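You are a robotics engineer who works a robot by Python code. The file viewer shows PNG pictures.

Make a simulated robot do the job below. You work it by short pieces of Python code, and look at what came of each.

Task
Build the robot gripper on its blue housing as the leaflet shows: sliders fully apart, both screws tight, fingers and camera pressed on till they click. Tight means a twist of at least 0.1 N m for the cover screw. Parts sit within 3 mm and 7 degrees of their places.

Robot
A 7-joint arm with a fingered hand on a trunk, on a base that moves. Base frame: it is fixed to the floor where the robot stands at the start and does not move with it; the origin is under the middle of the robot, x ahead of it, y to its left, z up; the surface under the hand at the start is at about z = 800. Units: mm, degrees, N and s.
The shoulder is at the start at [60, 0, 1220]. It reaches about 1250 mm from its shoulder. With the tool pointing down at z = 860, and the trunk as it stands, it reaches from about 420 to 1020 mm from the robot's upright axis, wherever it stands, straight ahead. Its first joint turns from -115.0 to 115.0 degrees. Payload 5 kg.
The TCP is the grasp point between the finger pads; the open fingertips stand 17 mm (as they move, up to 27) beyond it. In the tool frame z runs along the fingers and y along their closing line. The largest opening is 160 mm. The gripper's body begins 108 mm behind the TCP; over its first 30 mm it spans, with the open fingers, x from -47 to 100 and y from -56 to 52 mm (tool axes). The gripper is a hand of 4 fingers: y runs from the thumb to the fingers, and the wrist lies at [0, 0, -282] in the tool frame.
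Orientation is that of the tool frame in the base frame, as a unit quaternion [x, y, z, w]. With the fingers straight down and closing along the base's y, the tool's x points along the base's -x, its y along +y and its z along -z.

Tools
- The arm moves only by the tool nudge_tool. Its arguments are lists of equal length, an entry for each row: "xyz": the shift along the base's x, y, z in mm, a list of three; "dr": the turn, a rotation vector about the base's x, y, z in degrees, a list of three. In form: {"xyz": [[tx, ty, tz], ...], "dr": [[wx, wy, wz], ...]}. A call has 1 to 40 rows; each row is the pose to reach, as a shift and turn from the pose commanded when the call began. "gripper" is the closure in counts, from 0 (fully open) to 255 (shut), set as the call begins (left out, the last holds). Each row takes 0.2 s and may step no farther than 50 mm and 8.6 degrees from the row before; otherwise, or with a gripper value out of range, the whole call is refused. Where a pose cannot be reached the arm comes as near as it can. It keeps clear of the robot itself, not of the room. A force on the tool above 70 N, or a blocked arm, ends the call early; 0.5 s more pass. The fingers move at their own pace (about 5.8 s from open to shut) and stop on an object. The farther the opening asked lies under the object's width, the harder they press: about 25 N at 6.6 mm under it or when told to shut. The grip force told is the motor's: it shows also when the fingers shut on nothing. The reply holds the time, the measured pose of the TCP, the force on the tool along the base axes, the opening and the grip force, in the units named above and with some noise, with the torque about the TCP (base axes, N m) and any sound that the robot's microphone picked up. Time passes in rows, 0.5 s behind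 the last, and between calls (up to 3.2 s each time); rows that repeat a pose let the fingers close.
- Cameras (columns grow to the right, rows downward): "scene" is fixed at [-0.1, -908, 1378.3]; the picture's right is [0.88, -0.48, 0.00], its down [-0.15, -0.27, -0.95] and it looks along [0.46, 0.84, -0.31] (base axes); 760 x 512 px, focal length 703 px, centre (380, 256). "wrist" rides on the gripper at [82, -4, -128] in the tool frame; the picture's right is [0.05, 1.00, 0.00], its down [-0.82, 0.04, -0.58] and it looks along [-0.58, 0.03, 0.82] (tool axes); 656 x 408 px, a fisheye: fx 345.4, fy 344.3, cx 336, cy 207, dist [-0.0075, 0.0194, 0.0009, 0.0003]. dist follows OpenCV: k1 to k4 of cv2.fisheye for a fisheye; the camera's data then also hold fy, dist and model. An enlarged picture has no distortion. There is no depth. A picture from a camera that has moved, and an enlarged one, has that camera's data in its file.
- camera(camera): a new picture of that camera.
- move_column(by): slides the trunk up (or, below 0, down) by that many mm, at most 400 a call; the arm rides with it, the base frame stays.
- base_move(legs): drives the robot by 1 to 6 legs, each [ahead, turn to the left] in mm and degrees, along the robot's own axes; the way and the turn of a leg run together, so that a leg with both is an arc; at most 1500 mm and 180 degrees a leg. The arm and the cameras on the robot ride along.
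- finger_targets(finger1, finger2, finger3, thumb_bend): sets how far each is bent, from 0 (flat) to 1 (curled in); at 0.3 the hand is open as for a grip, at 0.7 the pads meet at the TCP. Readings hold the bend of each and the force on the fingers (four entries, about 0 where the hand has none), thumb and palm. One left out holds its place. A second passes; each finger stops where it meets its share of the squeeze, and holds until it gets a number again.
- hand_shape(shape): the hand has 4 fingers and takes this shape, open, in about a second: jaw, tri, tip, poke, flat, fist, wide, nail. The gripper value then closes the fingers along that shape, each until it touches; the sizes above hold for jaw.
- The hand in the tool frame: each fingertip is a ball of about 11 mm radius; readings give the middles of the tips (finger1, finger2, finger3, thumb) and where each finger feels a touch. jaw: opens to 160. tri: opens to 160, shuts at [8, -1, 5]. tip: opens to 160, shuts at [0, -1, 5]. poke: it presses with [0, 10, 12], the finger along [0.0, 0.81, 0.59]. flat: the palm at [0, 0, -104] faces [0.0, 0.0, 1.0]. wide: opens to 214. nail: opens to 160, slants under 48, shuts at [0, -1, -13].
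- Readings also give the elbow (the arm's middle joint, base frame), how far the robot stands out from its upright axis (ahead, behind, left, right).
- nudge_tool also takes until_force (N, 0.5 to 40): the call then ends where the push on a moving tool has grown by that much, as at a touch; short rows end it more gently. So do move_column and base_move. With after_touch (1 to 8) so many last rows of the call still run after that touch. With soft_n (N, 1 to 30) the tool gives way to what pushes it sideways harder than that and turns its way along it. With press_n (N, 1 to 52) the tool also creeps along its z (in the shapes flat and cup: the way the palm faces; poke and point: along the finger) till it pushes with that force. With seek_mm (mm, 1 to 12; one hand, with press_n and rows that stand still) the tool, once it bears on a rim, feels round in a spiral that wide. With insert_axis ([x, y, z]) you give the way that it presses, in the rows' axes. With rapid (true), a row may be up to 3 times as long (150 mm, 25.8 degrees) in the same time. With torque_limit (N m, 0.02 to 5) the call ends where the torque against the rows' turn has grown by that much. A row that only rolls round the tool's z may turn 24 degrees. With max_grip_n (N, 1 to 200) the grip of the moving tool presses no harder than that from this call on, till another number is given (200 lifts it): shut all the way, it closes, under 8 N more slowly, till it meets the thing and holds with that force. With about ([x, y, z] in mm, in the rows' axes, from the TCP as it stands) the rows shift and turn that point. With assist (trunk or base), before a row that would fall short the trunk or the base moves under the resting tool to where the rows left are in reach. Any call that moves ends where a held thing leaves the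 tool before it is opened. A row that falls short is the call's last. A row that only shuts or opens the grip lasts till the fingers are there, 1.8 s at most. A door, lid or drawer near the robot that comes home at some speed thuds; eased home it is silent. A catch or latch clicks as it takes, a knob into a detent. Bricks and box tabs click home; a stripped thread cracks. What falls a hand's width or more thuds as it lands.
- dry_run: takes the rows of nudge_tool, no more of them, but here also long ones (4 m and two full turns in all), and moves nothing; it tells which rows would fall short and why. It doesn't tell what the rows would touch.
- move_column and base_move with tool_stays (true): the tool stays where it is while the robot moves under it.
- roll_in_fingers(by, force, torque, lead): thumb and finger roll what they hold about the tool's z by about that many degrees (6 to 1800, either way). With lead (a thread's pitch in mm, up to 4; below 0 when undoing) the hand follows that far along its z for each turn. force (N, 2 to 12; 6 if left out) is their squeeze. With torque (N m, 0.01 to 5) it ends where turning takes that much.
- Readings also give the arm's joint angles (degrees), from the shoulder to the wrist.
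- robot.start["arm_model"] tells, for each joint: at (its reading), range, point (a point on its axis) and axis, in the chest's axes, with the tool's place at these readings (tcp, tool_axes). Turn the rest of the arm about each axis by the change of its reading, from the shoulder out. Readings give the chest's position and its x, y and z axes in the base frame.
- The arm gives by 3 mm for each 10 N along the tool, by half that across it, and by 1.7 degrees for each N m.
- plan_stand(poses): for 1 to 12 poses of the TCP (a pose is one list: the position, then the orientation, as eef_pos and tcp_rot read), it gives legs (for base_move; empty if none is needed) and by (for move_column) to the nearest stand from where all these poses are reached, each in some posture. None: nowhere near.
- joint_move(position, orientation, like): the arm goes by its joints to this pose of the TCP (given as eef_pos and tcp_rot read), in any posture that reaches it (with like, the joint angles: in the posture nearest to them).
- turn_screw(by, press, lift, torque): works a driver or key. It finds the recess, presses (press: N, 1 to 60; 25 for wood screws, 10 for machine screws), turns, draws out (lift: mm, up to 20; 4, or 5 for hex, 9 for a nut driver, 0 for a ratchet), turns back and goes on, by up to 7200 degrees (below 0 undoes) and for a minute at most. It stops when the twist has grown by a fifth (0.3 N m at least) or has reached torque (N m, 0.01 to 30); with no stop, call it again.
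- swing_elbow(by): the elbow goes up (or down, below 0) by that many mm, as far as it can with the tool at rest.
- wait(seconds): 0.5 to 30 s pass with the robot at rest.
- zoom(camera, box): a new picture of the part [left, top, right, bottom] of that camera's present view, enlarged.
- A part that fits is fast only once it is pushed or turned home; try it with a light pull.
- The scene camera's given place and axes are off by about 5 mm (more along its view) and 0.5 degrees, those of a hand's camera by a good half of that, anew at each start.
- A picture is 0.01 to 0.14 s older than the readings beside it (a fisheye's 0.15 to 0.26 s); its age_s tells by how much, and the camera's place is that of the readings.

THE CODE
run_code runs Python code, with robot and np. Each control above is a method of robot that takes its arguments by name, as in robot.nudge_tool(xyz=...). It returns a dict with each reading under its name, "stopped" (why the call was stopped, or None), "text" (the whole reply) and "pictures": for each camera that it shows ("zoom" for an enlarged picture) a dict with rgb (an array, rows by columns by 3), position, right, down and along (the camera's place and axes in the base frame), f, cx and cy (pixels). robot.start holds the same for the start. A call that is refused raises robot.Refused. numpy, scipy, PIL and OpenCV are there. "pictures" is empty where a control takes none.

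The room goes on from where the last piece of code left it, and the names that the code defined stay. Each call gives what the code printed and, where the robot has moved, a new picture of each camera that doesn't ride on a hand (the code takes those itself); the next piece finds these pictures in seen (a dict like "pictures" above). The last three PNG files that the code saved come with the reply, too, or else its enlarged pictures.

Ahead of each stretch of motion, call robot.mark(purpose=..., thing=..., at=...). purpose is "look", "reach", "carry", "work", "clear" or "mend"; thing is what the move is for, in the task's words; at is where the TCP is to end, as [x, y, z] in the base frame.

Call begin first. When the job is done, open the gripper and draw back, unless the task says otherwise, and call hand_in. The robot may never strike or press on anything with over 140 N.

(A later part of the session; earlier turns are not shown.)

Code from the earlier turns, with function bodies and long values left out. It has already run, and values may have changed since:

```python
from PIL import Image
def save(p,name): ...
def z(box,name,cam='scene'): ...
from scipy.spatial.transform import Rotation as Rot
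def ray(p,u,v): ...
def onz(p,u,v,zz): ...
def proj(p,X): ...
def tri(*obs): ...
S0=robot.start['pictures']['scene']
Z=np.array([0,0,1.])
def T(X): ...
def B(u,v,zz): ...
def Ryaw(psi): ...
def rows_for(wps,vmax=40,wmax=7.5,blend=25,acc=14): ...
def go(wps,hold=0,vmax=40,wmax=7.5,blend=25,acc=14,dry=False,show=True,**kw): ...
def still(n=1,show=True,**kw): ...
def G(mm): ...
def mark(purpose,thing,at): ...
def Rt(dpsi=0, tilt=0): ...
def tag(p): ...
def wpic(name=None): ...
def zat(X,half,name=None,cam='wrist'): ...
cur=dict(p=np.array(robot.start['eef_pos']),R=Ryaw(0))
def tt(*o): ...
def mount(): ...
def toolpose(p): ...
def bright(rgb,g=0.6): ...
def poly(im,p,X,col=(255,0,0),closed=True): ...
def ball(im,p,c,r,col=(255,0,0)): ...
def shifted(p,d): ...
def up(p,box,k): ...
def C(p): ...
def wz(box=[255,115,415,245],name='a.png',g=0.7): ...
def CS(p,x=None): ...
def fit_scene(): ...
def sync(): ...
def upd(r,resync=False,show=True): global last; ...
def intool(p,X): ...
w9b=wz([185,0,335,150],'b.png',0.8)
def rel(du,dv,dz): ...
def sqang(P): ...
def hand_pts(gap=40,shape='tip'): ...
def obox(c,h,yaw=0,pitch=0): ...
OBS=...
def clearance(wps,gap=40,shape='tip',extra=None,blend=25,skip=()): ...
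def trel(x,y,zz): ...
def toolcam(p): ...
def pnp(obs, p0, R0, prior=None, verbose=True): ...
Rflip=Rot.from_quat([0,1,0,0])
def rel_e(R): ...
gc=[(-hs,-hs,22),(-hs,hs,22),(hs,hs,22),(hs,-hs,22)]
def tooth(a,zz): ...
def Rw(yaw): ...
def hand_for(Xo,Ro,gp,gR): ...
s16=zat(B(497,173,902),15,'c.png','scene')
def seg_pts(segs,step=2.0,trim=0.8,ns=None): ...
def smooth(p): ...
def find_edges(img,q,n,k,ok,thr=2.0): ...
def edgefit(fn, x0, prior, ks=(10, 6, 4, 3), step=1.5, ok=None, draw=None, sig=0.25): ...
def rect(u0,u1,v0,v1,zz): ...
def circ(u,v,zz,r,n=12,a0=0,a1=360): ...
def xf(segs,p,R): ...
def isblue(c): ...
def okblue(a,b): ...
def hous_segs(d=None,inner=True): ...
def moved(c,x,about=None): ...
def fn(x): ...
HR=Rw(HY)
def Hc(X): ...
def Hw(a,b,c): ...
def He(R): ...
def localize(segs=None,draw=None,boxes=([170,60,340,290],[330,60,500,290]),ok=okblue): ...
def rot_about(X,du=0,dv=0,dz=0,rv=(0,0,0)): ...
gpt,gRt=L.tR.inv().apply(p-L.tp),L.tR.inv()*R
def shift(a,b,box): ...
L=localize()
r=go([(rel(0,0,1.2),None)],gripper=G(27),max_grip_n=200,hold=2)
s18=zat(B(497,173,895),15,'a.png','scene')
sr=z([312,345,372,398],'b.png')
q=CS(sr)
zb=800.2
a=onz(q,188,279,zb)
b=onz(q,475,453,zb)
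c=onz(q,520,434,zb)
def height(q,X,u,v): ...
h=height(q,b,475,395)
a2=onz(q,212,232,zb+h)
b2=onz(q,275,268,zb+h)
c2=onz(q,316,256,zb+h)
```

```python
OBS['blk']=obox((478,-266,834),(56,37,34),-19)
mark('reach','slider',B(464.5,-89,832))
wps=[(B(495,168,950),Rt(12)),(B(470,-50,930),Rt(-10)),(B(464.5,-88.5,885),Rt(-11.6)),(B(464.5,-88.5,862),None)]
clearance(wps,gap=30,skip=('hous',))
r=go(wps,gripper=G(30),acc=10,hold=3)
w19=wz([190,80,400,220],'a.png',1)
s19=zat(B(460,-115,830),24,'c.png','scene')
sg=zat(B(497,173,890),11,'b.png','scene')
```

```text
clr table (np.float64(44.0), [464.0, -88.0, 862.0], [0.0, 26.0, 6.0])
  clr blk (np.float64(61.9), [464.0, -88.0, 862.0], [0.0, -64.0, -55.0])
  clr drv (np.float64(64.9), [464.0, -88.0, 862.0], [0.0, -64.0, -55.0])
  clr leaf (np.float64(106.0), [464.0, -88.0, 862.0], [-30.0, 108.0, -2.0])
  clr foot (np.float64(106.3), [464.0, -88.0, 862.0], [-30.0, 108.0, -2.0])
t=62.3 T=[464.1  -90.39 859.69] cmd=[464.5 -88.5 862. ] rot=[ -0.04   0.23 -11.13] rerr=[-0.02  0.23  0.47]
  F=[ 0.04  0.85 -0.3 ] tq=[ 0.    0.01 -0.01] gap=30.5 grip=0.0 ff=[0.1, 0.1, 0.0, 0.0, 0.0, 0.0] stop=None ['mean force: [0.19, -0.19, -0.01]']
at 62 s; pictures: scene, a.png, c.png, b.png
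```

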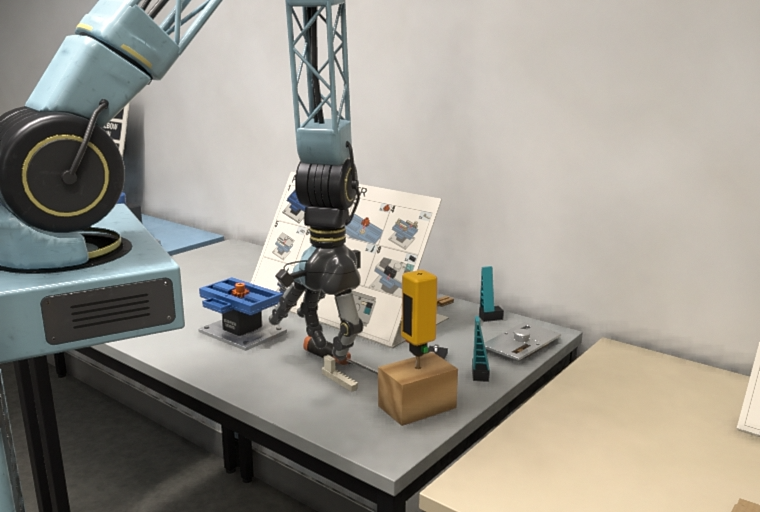

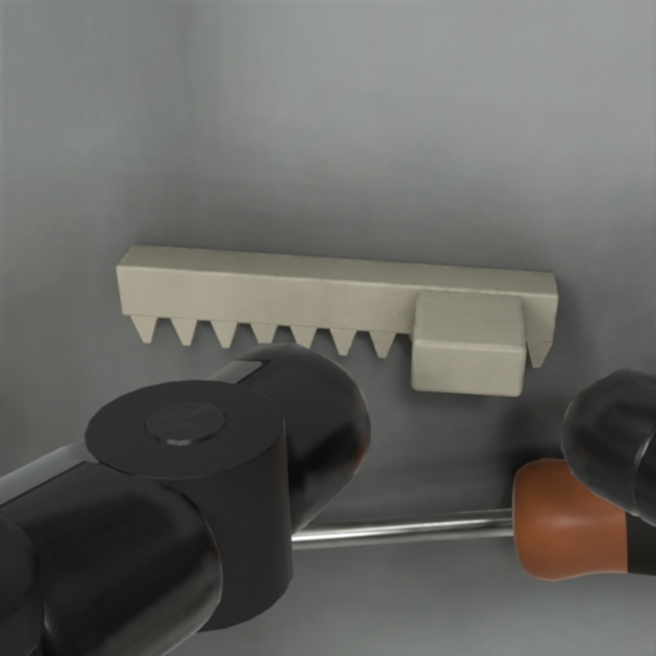

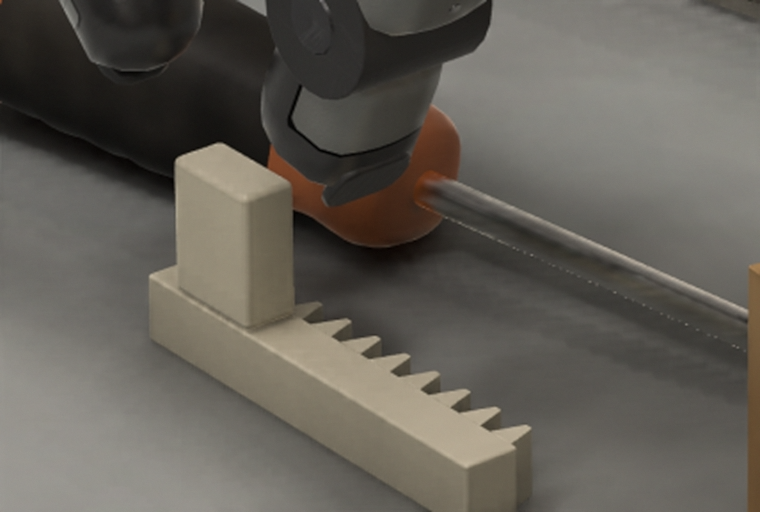

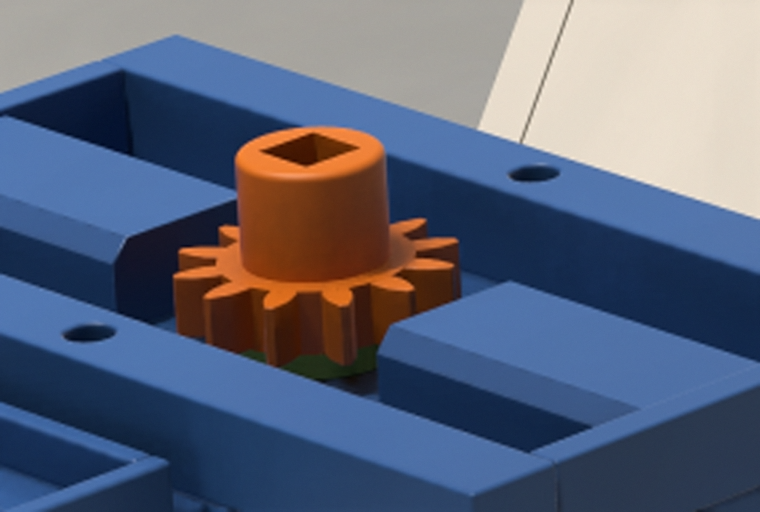

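```python
for a,b in [((468,467),(117,265)),((515,447),(122,314)),((149,278),(559,294)),((149,338),(554,273)),((246,203),(411,338)),((175,158),(527,344)),((218,141),(521,397)),((292,184),(411,391)),((528,426),(146,343)),((319,303),(420,360))]:
    tt((CS(s19),*a),(C(w19),*b))
RD=np.array([84,10.2,12,15.6,-2.7,1,10,-5.5,-23.5,35.])
def rack_segs(d=None,teeth=range(11)):
    Lr,w,h,tx,t0,x0,x1,y0,y1,ht=RD if d is None else d
    s=[((0,0,h),(0,-Lr,h)),((0,0,0),(0,-Lr,0)),((0,-Lr,h),(w,-Lr,h)),((0,0,h),(w,0,h)),((0,-Lr,0),(0,-Lr,h)),((0,0,0),(0,0,h))]
    for i in teeth:
        y=t0-7.854*i; s+=[((w+.5,y-2.0,h),(tx,y-0.5,h)),((w+.5,y+2.0,h),(tx,y+0.5,h))]
    s+=rect(x0,x1,y0,y1,ht)+[((x0,y0,h),(x0,y0,ht)),((x0,y1,h),(x0,y1,ht)),((x1,y1,h),(x1,y1,ht))]
    return s
def iscream(c): return (c[:,0]>70)&(c[:,0]>c[:,2]*1.1)&(c[:,0]<c[:,2]*1.5)&(c[:,1]>c[:,0]*0.87)
def okcream(a,b): return iscream(a)|iscream(b)
def fn(x):
    s=xf(rack_segs(x[4:14]),B(*x[:3]),Rw(x[3])); e=np.r_[x[14:17],0,0,0]
    return [(moved(C(w19),e),s),(CS(s19),s),(CS(sr),s)]
X0=onz(CS(s19),149,338,800.2); e0=T(X0-onz(C(w19),554,273,800.2)); print(e0)
x=edgefit(fn,np.r_[T(X0),-11.6,RD,e0],np.r_[2,2,.3,1,np.ones(10),2,2,2],ks=(8,5,4,3),step=1.5,ok=okcream,draw='a.png'); print(x)
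Image.open('a.png').save('b.png')
```

```text
[ 444.76 -154.47  810.85] [0.67, 0.67]
[ 454.1  -156.56  811.25] [0.4, 0.4]
[462.26 -71.49 810.67] [0.32, 0.32]
[462.08 -71.55 799.87] [0.15, 0.15]
[456.47 -98.49 834.79] [0.41, 0.41]
[460.55 -78.99 835.14] [0.74, 0.74]
[469.91 -80.77 835.46] [0.08, 0.08]
[ 466.22 -100.07  835.01] [0.13, 0.13]
[ 460.65 -153.85  811.33] [0.34, 0.34]
[ 471.89 -100.34  811.43] [0.21, 0.21]
[-0.02 -0.55  0.  ]
  edge pts [230, 238, 254] med 0.054
[462.27 -71.63 800.21 -12.11  85.08  11.83  11.27  16.59  -2.41   0.55  10.53  -7.39 -26.23  34.45  -0.02  -0.08   1.62]
at 62 s; pictures: none, as the robot has not moved
```

View /workdir/runs/start0/a.png

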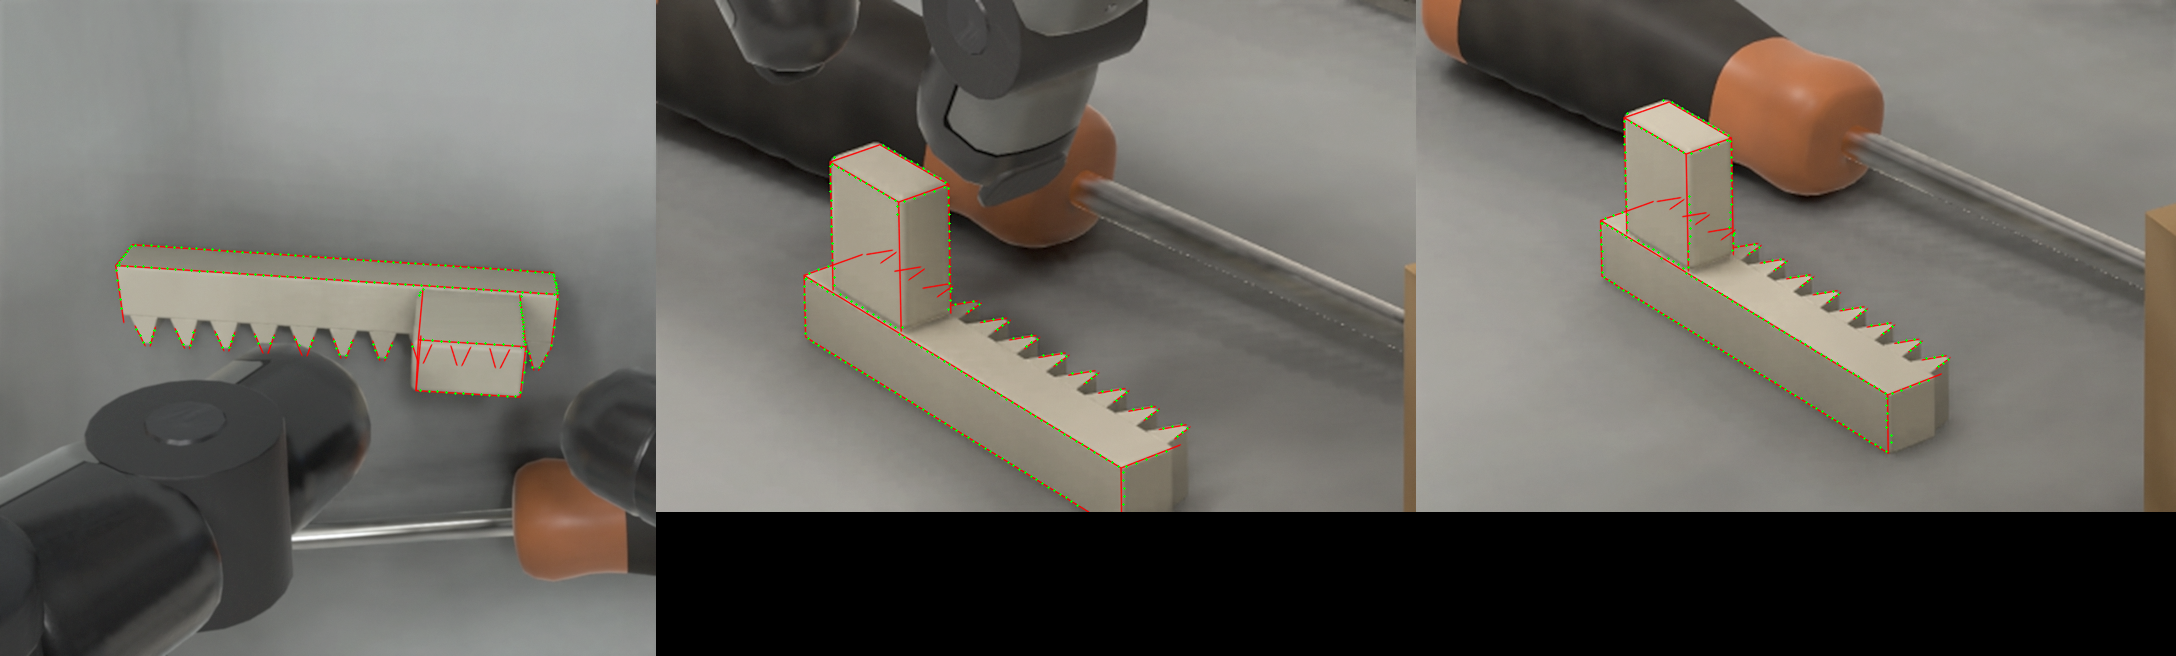

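```python
RD=x[4:14].copy(); RD[8]=-27.2
tp,tR=toolpose(w19); tp=tp+B(*x[14:17])
Xp=B(*x[:3])+Rw(x[3]).apply([5.5,-17.3,31.8]); d=tR.inv().apply(Xp-tp); print(d,T(tp))
r=go([(trel(d[0],d[1]+0.2,d[2]*0.4),Rt(-12.3)),(trel(d[0],d[1]+0.2,d[2]),None)],vmax=10,acc=5,blend=5,gripper=G(26),hold=2)
w20=wz([190,90,400,230],'b.png',1)
def fitobj(cams,segs,p0,R0,prior=(3,3,3,5,5,5),ks=(16,10,6,4,3),ok=None,draw=None,piv=(0,0,0),step=1.5):
    c0=p0+R0.apply(piv)
    def pose(x):
        R=Rot.from_rotvec(np.radians(x[3:]))*R0; return c0+x[:3]-R.apply(piv),R
    def fn(x):
        p,R=pose(x); return [(c,xf(segs if not isinstance(segs,dict) else segs[i],p,R)) for i,c in enumerate(cams)]
    return pose(edgefit(fn,np.zeros(6),prior,ks=ks,ok=ok,draw=draw,step=step))
rp,rR=fitobj([toolcam(w20)],rack_segs(teeth=[0,4,5,6,7,8,9,10]),np.array([5.5,17.1,31.8]),Rflip,prior=(2,2,1,.3,.3,1),ok=okcream,draw='a.png',piv=(5.5,-17.3,27))
print(rp+rR.apply([5.5,-17.3,31.8]),rel_e(rR))
```

```text
[ 0.1   0.78 29.31] [464.09 -90.48 861.32]
t=63.6 T=[465.48 -89.46 833.6 ] cmd=[464.59 -87.52 832.69] rot=[ -0.03   0.15 -11.83] rerr=[-0.01  0.16  0.47]
  F=[ 0.68 -0.18  0.  ] tq=[ 0.02 -0.03  0.  ] gap=26.7 grip=0.1 ff=[0.0, 0.0, 0.1, 0.1, 0.1, 0.1] stop=None ['mean force: [0.0, -0.29, -0.33]']
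  edge pts [219] med 0.036
[0.58 1.25 1.26] [-0.19 -0.33  0.05]
at 64 s; pictures: scene, b.png, a.png
```

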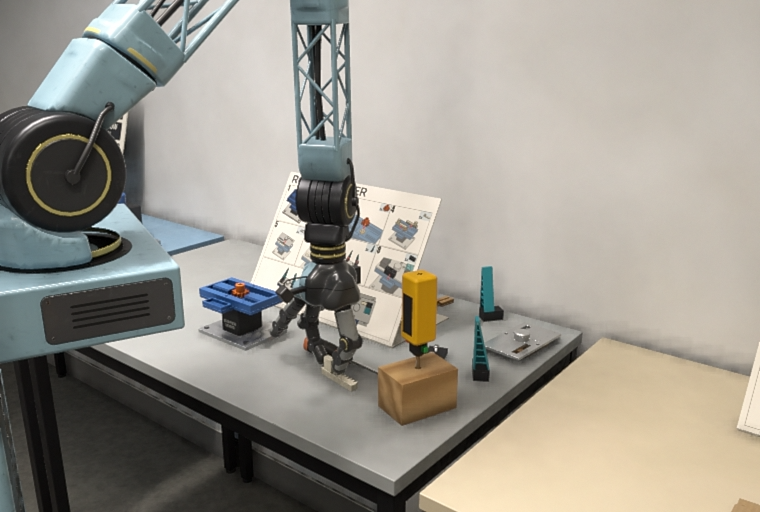

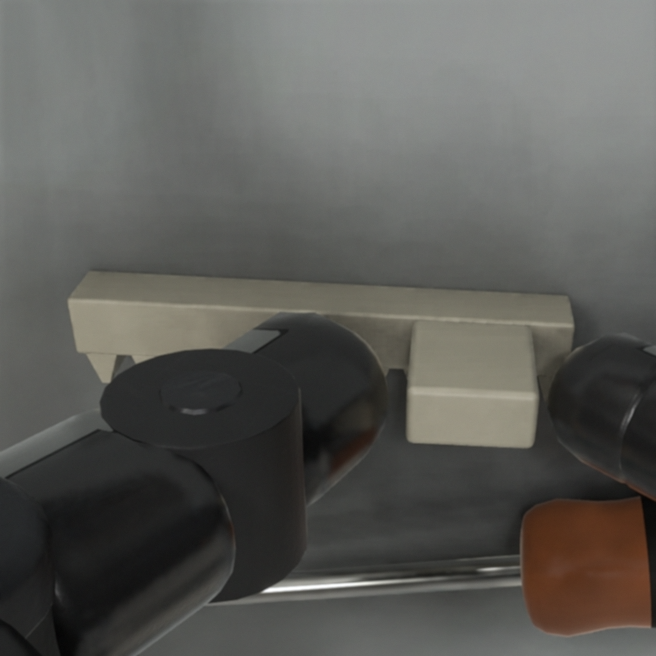

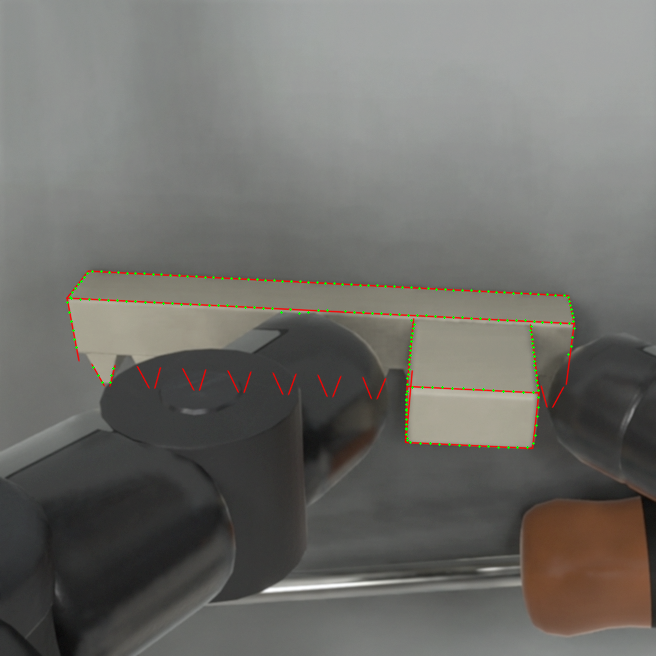

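```python
r=go([(trel(0.5,1.0,1.5),None)],gripper=255,max_grip_n=12,hold=5); print(r['fingertips'])
w21=wz([190,90,400,230],'b.png',1)
rp,rR=fitobj([toolcam(w21)],rack_segs(teeth=[0,10]),np.array([5.5,17.1,30.5]),Rflip,prior=(2,2,2,4,4,3),ks=(20,12,6,4,3),ok=okcream,draw='a.png',piv=(5.5,-17.3,27))
print(rp+rR.apply([5.5,-17.3,31.8]),rel_e(rR))
s21=zat(B(460,-115,825),24,'c.png','scene')
```

```text
t=65.3 T=[464.62 -87.28 830.99] cmd=[464.32 -86.44 831.19] rot=[  0.04   0.16 -11.82] rerr=[0.06 0.15 0.48]
  F=[0.08 0.95 2.6 ] tq=[ 0.14 -0.08  0.04] gap=15.4 grip=12.1 ff=[0.0, 10.6, 1.3, 0.1, 10.7, 0.0] stop=None ['mean force: [0.16, 0.02, 0.48]', 'touch: [-, [0.6, 10.6, 5.7], [-29.0, 108.4, 7.0], [0.2, -10.1, 4.0]]']
[[30.0, 104.9, -0.2], [-0.3, 18.3, 5.4], [-29.8, 109.2, -3.1], [-0.2, -19.8, 3.7]]
  edge pts [203] med 0.046
[-0.74  1.13 -0.52] [-0.4  -0.06 -1.02]
at 65 s; pictures: scene, b.png, a.png, c.png
```

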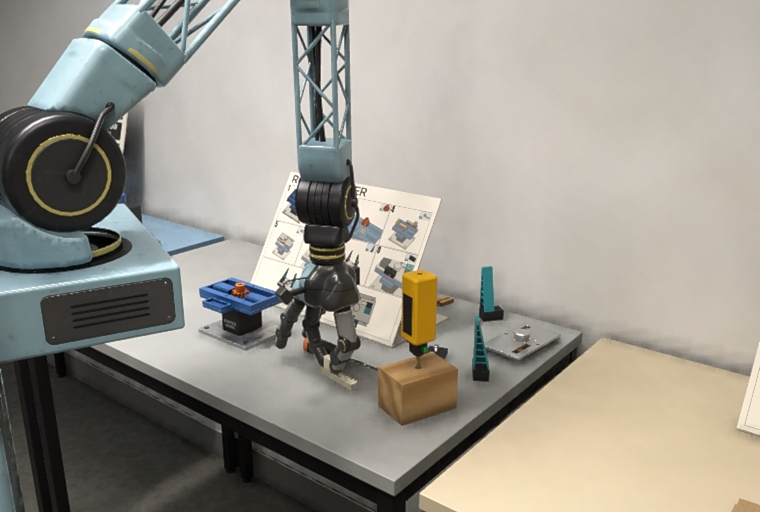

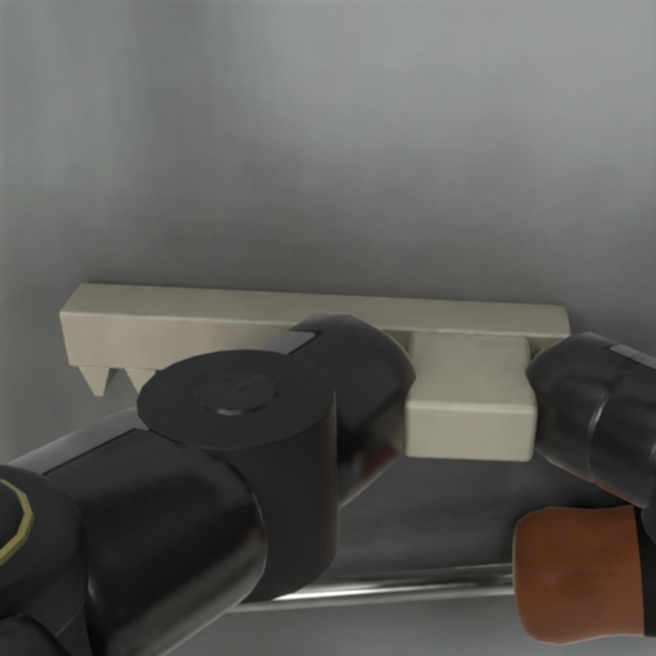

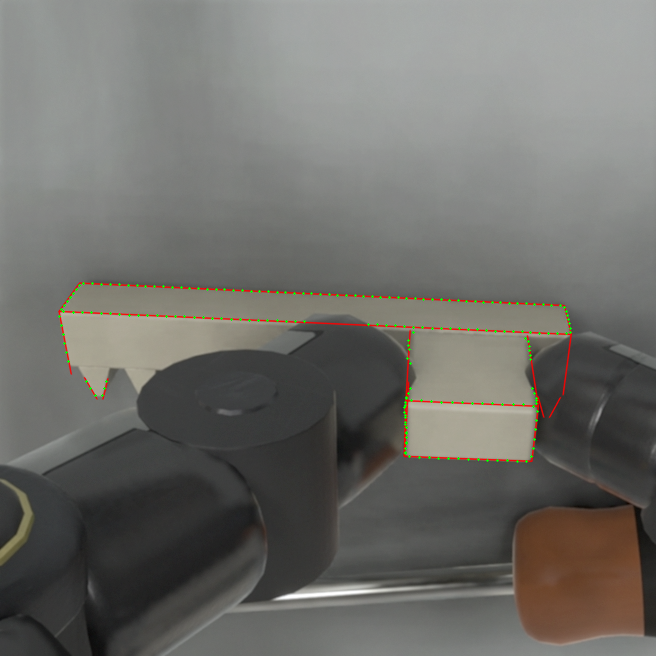

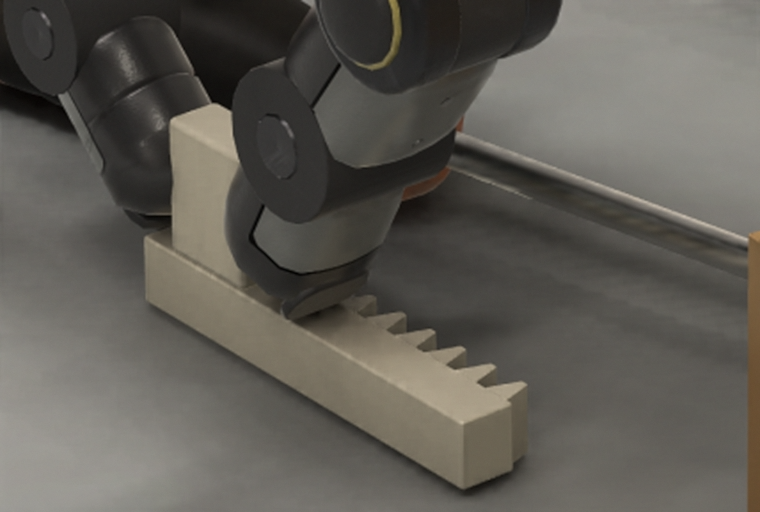

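```python
hp,hR=hand_for(Hw(-28.5,69.3,6),HR,rp,rR); print(T(hp))
mark('carry','slider',hp-18.5*Z)
wps=[(rel(0,0,95),None),(B(468,0,955),hR),(hp+B(0,-30,28),None),(hp+12*Z,None),(hp,None)]
clearance(wps,gap=16,blend=30,extra=[[0,y,24,8] for y in (-65,-30,15)])
r=go(wps,vmax=30,acc=7,blend=30,hold=3); print(r['fingertips'])
L=localize(boxes=([60,80,260,300],[230,60,430,290]))
w22=wz([190,90,400,230],'b.png',1)
s22=zat(Hw(-20,25,8),22,'c.png','scene')
p,R=fitobj([L(w22),CS(s22)],{0:rack_segs(teeth=[0,10]),1:rack_segs(teeth=range(5,11))},L.tp+L.tR.apply(rp),L.tR*rR,prior=(2,2,2,4,4,3),ks=(20,12,6,4,3),ok=okcream,draw='a.png',piv=(5.5,-17.3,27))
def rackrep(p,R): print('origin',Hc(p),'far',Hc(p+R.apply([0,-85,0])),'gap',Hc(p+R.apply([14,-69.17,0])),He(R))
rackrep(p,R)
```

```text
[473.71 224.5  925.  ]
  clr hous (np.float64(3.8), [474.0, 225.0, 925.0], [0.0, -65.0, 24.0])
  clr table (np.float64(5.1), [464.0, -86.0, 837.0], [0.0, -65.0, 24.0])
  clr blk (np.float64(53.2), [464.0, -86.0, 837.0], [0.0, -62.0, -55.0])
  clr drv (np.float64(69.0), [464.0, -86.0, 837.0], [0.0, -62.0, -55.0])
  clr leaf (np.float64(94.6), [464.0, -86.0, 837.0], [-30.0, 108.0, -2.0])
t=69.6 T=[474.33 223.41 923.29] cmd=[473.71 224.5  925.  ] rot=[1.14 0.17 0.62] rerr=[0.12 0.1  0.48]
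  F=[ 0.29 -0.34 -1.4 ] tq=[-0.02  0.03  0.  ] gap=15.4 grip=12.0 ff=[0.0, 10.8, 0.0, 0.1, 10.8, 0.1] stop=None ['mean force: [-0.32, -0.37, -0.06]', 'touch: [-, [-0.2, 9.5, 6.8], -, [0.4, -9.7, 3.6]]']
[[30.5, 96.6, 3.9], [-0.3, 18.3, 5.4], [-29.7, 100.5, 2.1], [-0.2, -19.8, 3.7]]
  edge pts [296, 269] med 0.076
  loc [-0.44  0.46  1.15 -0.01 -0.    0.  ]
  edge pts [103, 155] med 0.131
origin [-28.23  68.91   6.14] far [-27.41 -16.07   4.76] gap [-13.56  -0.11   5.21] [ 0.56 -0.79  0.94]
at 70 s; pictures: scene, b.png, c.png, a.png
```

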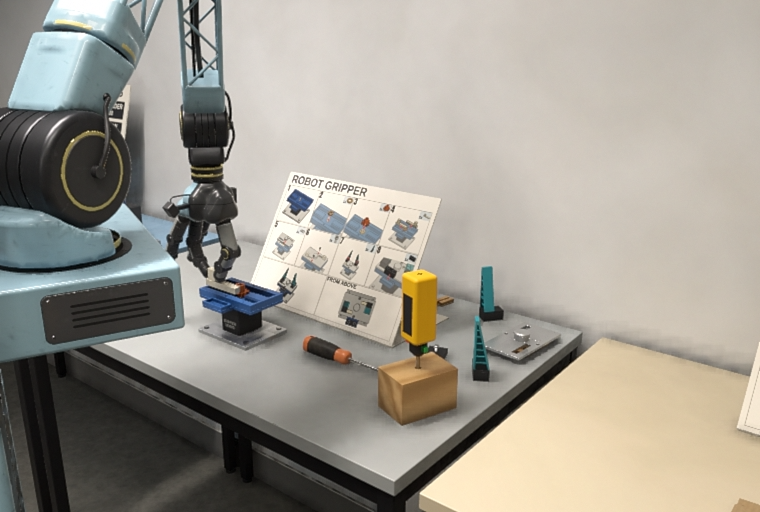

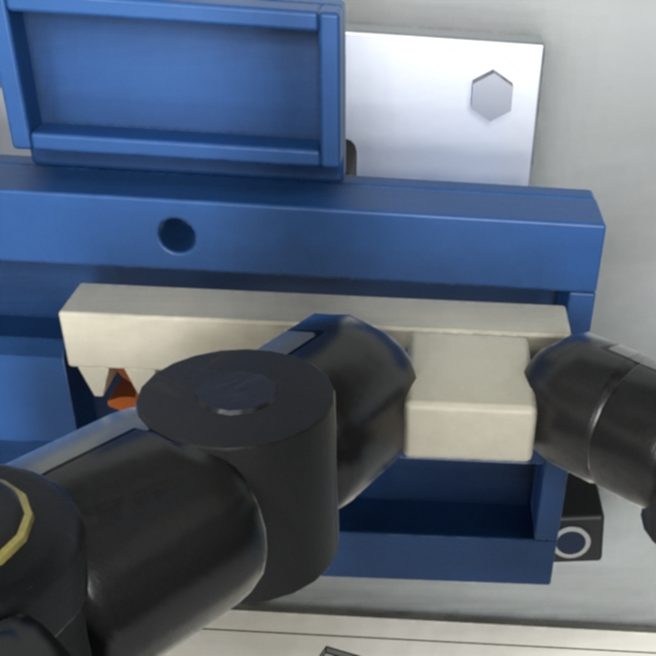

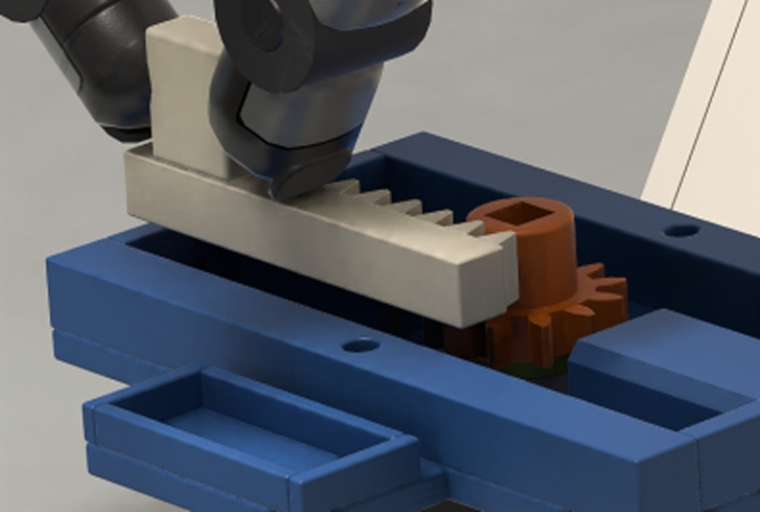

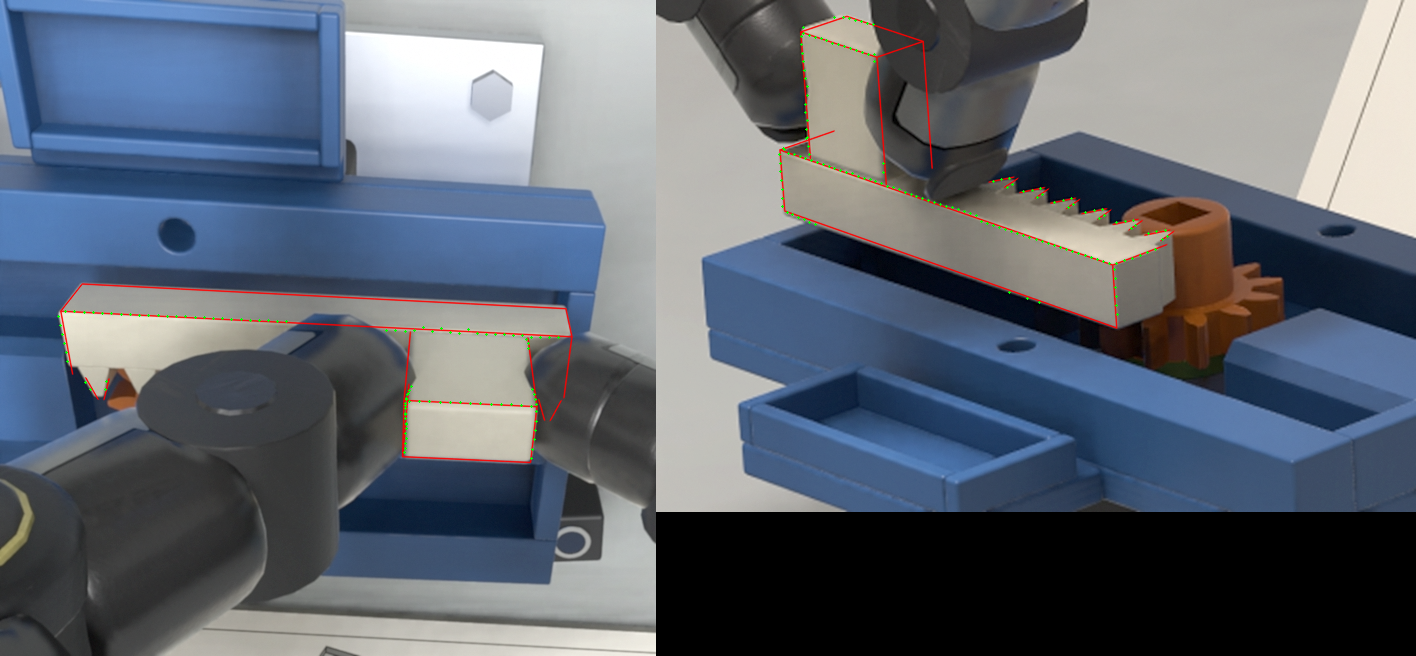

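```python
def iscream(c): return (c[:,0]>85)&(c[:,0]>c[:,2]*0.97)&(c[:,0]<c[:,2]*1.5)&(c[:,1]>c[:,0]*0.87)
p,R=fitobj([L(w22),CS(s22)],{0:rack_segs(teeth=[10]),1:rack_segs(teeth=range(5,11))},p,R,prior=(2,2,2,4,4,3),ks=(6,4,3),ok=okcream,draw='a.png',piv=(5.5,-17.3,27))
rackrep(p,R); rp,rR=L.tR.inv().apply(p-L.tp),L.tR.inv()*R; print(rel_e(rR))
# gear pose from the scene picture taken with the hand away
Mg=gc+[tooth(a,8) for a in (150,180,210,240,270,330,0)]
uvg=[(303,166),(259,149),(316,133),(360,150),(175,275),(207,297),(268,308),(345,305),(412,287),(458,240),(421,220)]
gp2,gR2=pnp([(CS(sg),Mg,uvg,1.5)],Hw(0,0,-8.6),HR,prior=(.25,.25,.3,.3,.3,5)); print(Hc(gp2),He(gR2))
print('block side',Hc(onz(C(w9b),567,483,875.1)),Hc(onz(C(w9b),567,499,884.3)),Hc(onz(C(w9b),309,320,875.1)))
q=toolcam(w21)
for uv in [(99,395),(77,366)]:
    o,d=ray(L(w22),*uv); o2,d2=R.inv().apply(o-p),R.inv().apply(d); print(o2+d2*(11.3-o2[2])/d2[2])
```

```text
edge pts [197, 201] med 0.102
origin [-28.72  68.79   5.88] far [-27.71 -16.2    4.88] gap [-13.9  -0.2   5. ] [0.68 0.27 0.67]
[-0.2   0.1  -0.46]
  rms 0.89 sd [0.1  0.23 0.11 0.25 0.21 0.34]
[ 0.04 -0.09 -8.75] [-0.09  0.11 -0.  ]
block side [-11.76 -24.23 -12.64] [-12.31 -24.09  -3.44] [-11.42 -69.95 -12.64]
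[ 15.96 -81.12  11.3 ]
[ 10.35 -83.97  11.3 ]
at 70 s; pictures: a.png
```

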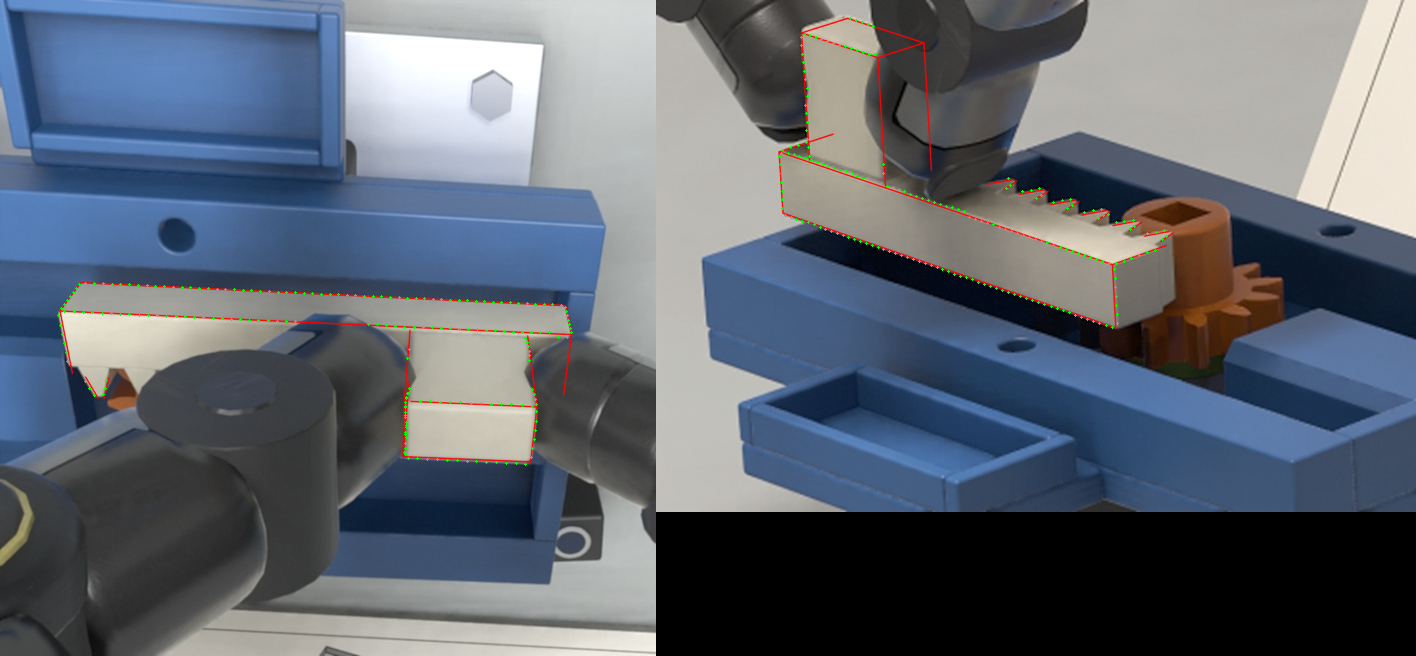

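```python
r=go([rot_about(cur['p'],0.1,0.35,-3.8,(0,0,-0.7))],vmax=2.5,acc=1.5,hold=3)
def rackmeas(teeth1=range(5,11),at=None,boxes=([60,80,260,300],[230,60,430,290]),wbox=[190,90,400,230]):
    global L,rp,rR,p,R,w22,s22
    L=localize(boxes=boxes)
    w22=wz(wbox,'b.png',1); s22=zat(Hw(-20,25,8) if at is None else at,22,'c.png','scene')
    p,R=fitobj([L(w22),CS(s22)],{0:rack_segs(teeth=[10]),1:rack_segs(teeth=teeth1)},L.tp+L.tR.apply(rp),L.tR*rR,prior=(1,1,1,2,2,2),ks=(8,5,3,3),ok=okcream,draw='a.png',piv=(5.5,-17.3,27))
    rackrep(p,R); rp,rR=L.tR.inv().apply(p-L.tp),L.tR.inv()*R; print('in hand',rp,rel_e(rR))
rackmeas()
```

```text
t=70.9 T=[473.95 224.59 922.05] cmd=[473.81 224.85 921.2 ] rot=[ 1.25  0.19 -0.37] rerr=[0.23 0.13 0.19]
  F=[ 0.21 -0.53  0.5 ] tq=[-0.01 -0.03 -0.01] gap=15.4 grip=12.3 ff=[0.1, 10.7, 0.1, 0.1, 10.8, 0.0] stop=None ['mean force: [-0.09, -0.34, -0.2]', 'touch: [-, [-0.2, 10.1, 5.9], -, [-0.7, -9.8, 4.1]]']
  edge pts [293, 284] med 0.092
  loc [-0.73 -0.34 -2.32 -0.12 -0.19  0.09]
  edge pts [185, 199] med 0.063
origin [-28.82  69.07   0.98] far [-28.91 -15.93   0.39] gap [-14.9   -0.11   0.6 ] [-0.06 -0.4   0.4 ]
in hand [ 4.61 17.84 31.36] [-0.04 -0.41 -0.73]
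at 71 s; pictures: scene, b.png, c.png, a.png
```

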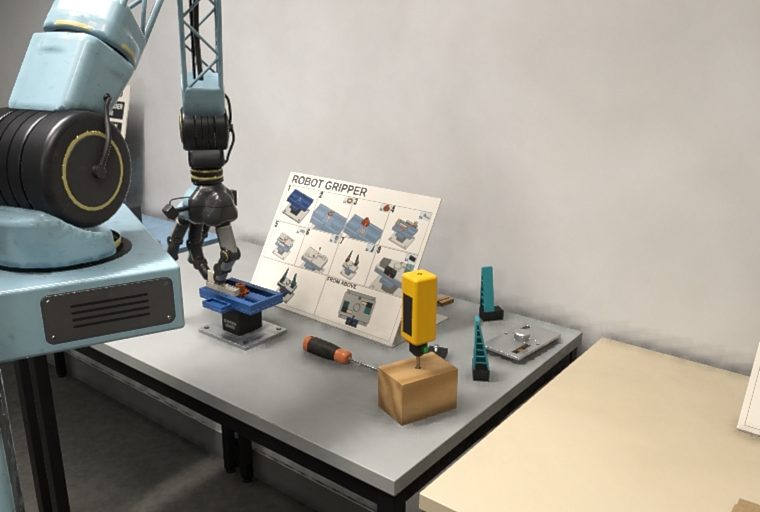

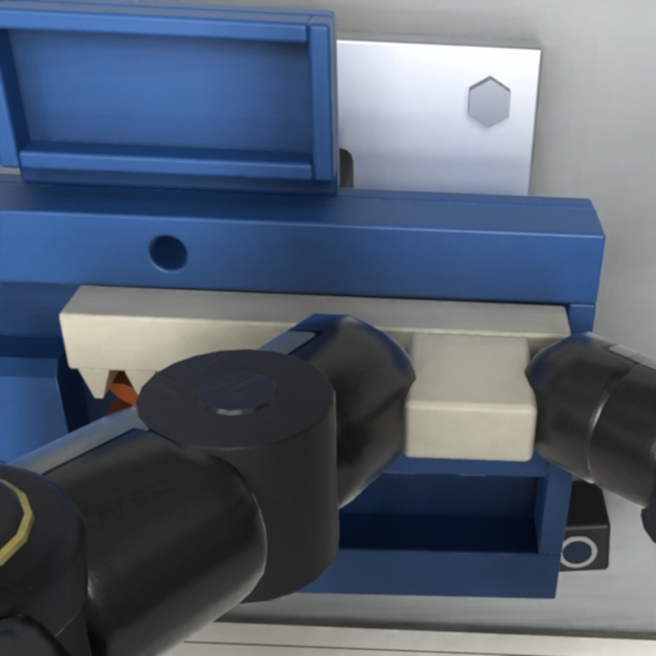

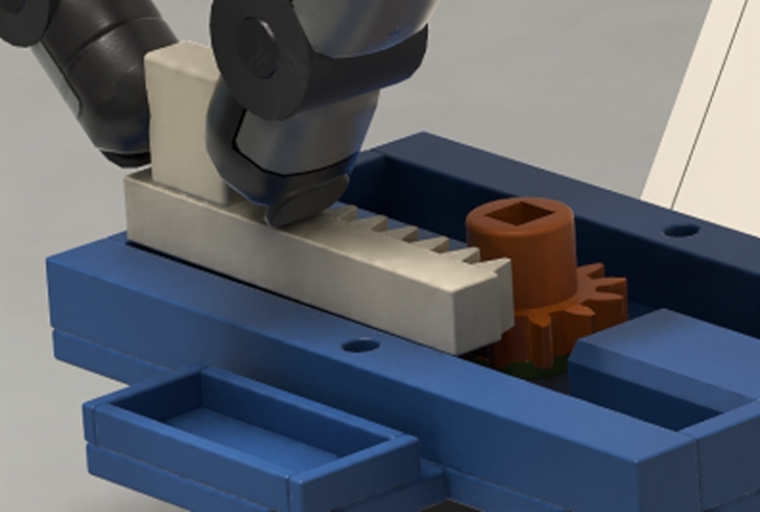

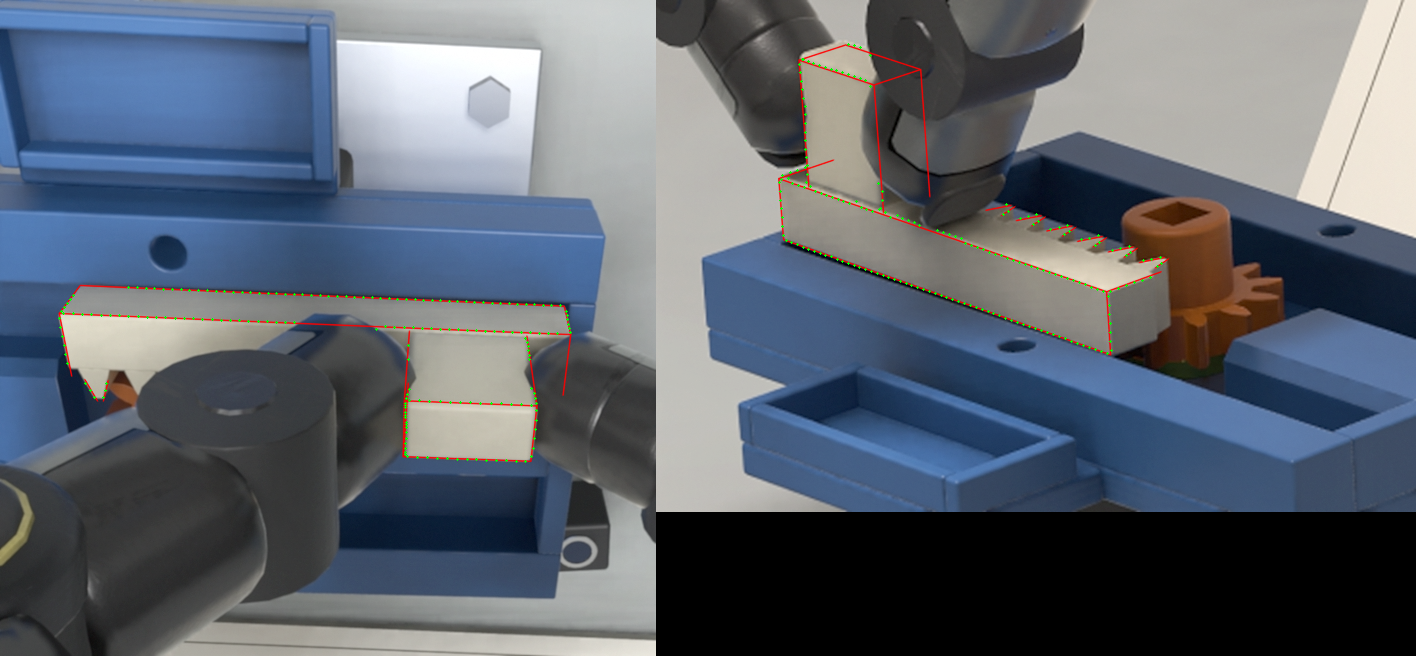

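```python
r=go([(rel(0.55,0.1,0),None),(rel(0.55,0.1,-5),None)],vmax=1.2,acc=0.6,blend=0,until_force=3.5,hold=2)
rackmeas()
```

```text
t=72.7 T=[475.24 224.34 917.22] cmd=[474.36 224.95 916.2 ] rot=[ 1.17  0.14 -0.38] rerr=[0.15 0.08 0.18]
  F=[-1.17 -0.7  -0.1 ] tq=[ 0.02  0.05 -0.03] gap=15.4 grip=11.9 ff=[0.0, 10.6, 0.0, 0.1, 10.9, 0.1] stop=None ['mean force: [0.5, -0.07, -0.5]', 'touch: [-, [0.7, 9.0, 6.3], -, [0.0, -10.5, 4.6]]']
  edge pts [299, 278] med 0.078
  loc [-1.25  0.7  -0.85 -0.04 -0.07  0.08]
  edge pts [153, 140] med 0.126
origin [-27.15  70.15  -2.  ] far [-28.15 -14.84  -3.32] gap [-13.97   0.82  -2.64] [-0.67 -1.78  0.87]
in hand [ 3.67 18.13 30.99] [-0.63 -1.85 -0.26]
at 73 s; pictures: scene, b.png, c.png, a.png
```

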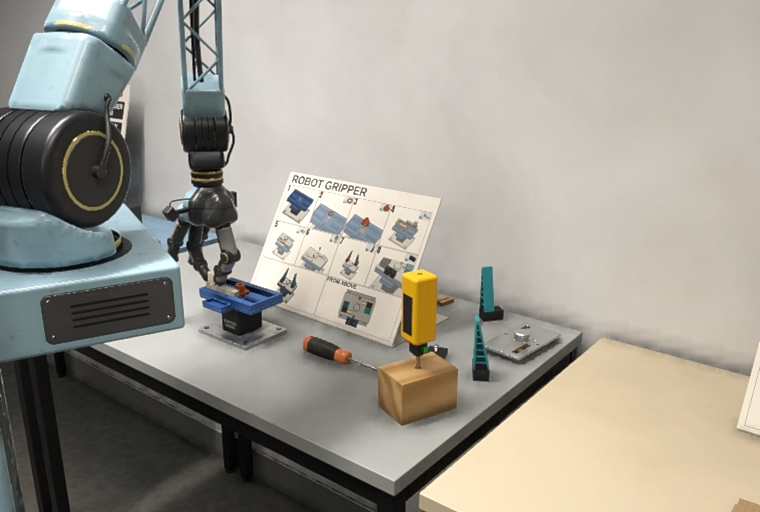

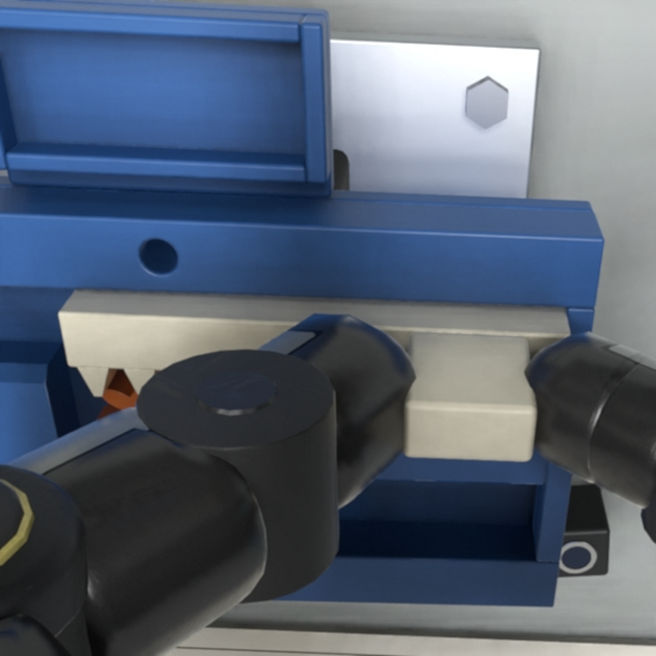

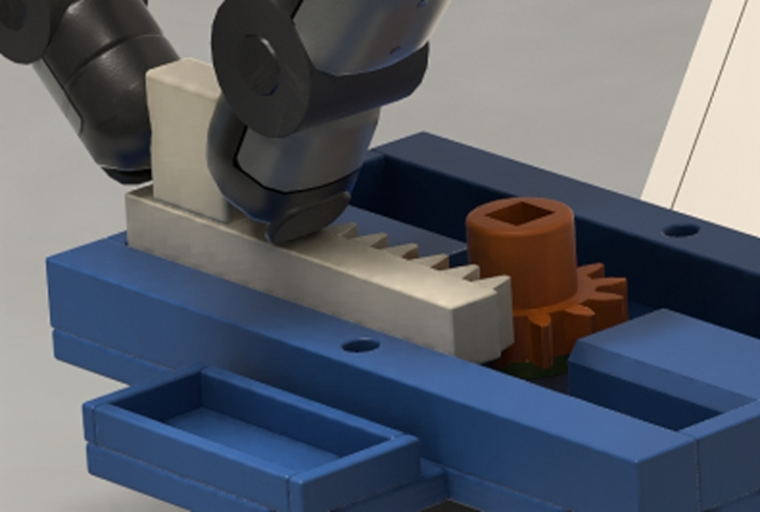

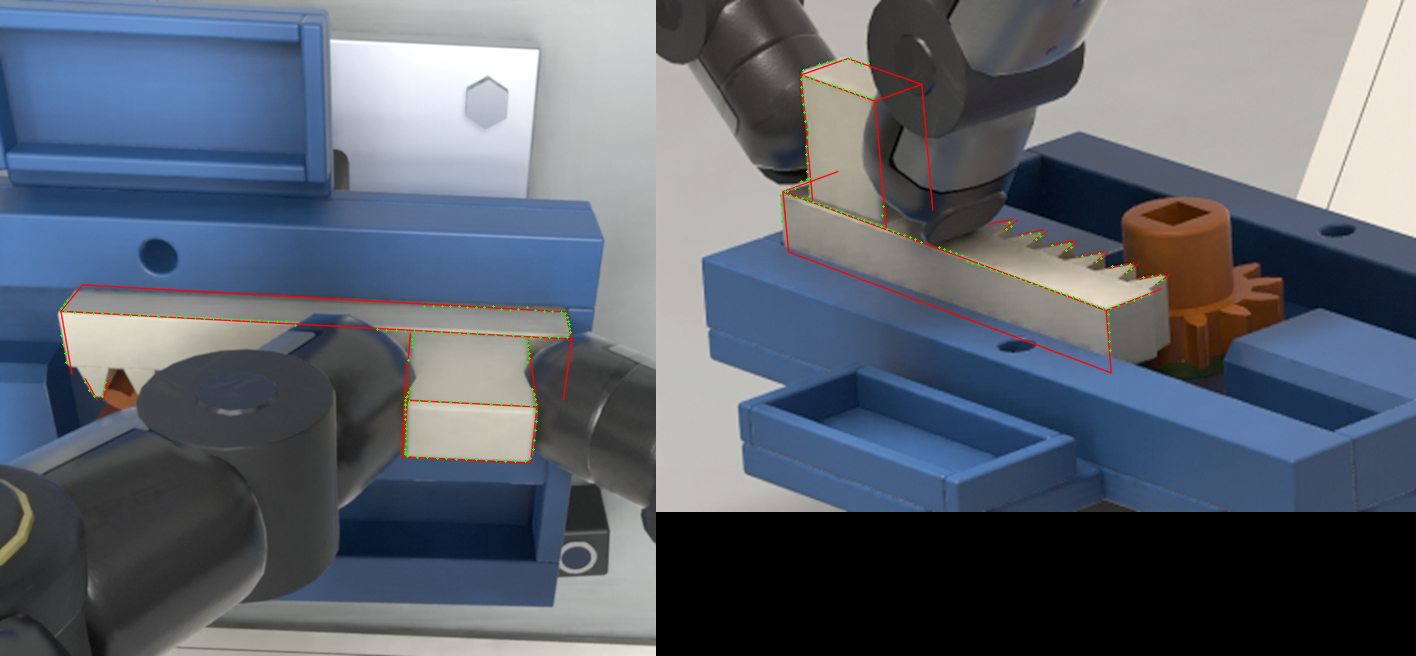

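```python
r=go([(rel(-0.1,-0.3,-9.0),None)],vmax=2,acc=1,until_force=3.5,hold=1)
s22=zat(Hw(-20,25,8),22,'c.png','scene'); w22=wz([190,90,400,230],'b.png',1)
```

```text
t=74.7 T=[474.5  225.29 907.77] cmd=[474.5  225.29 907.77] rot=[ 1.15  0.1  -0.46] rerr=[0. 0. 0.]
  F=[-0.63 -0.71  0.2 ] tq=[-0.04 -0.    0.05] gap=15.5 grip=11.9 ff=[0.0, 11.1, 0.0, 0.0, 12.1, 0.1] stop=stopped in row 7: the force on the tool changed by as much as was asked; the commanded pose now lies on the row's line, as far along as the tool got ['touch: [-, [-0.2, 9.4, 5.5], -, [-0.3, -11.3, 5.1]]']
at 75 s; pictures: scene, c.png, b.png
```

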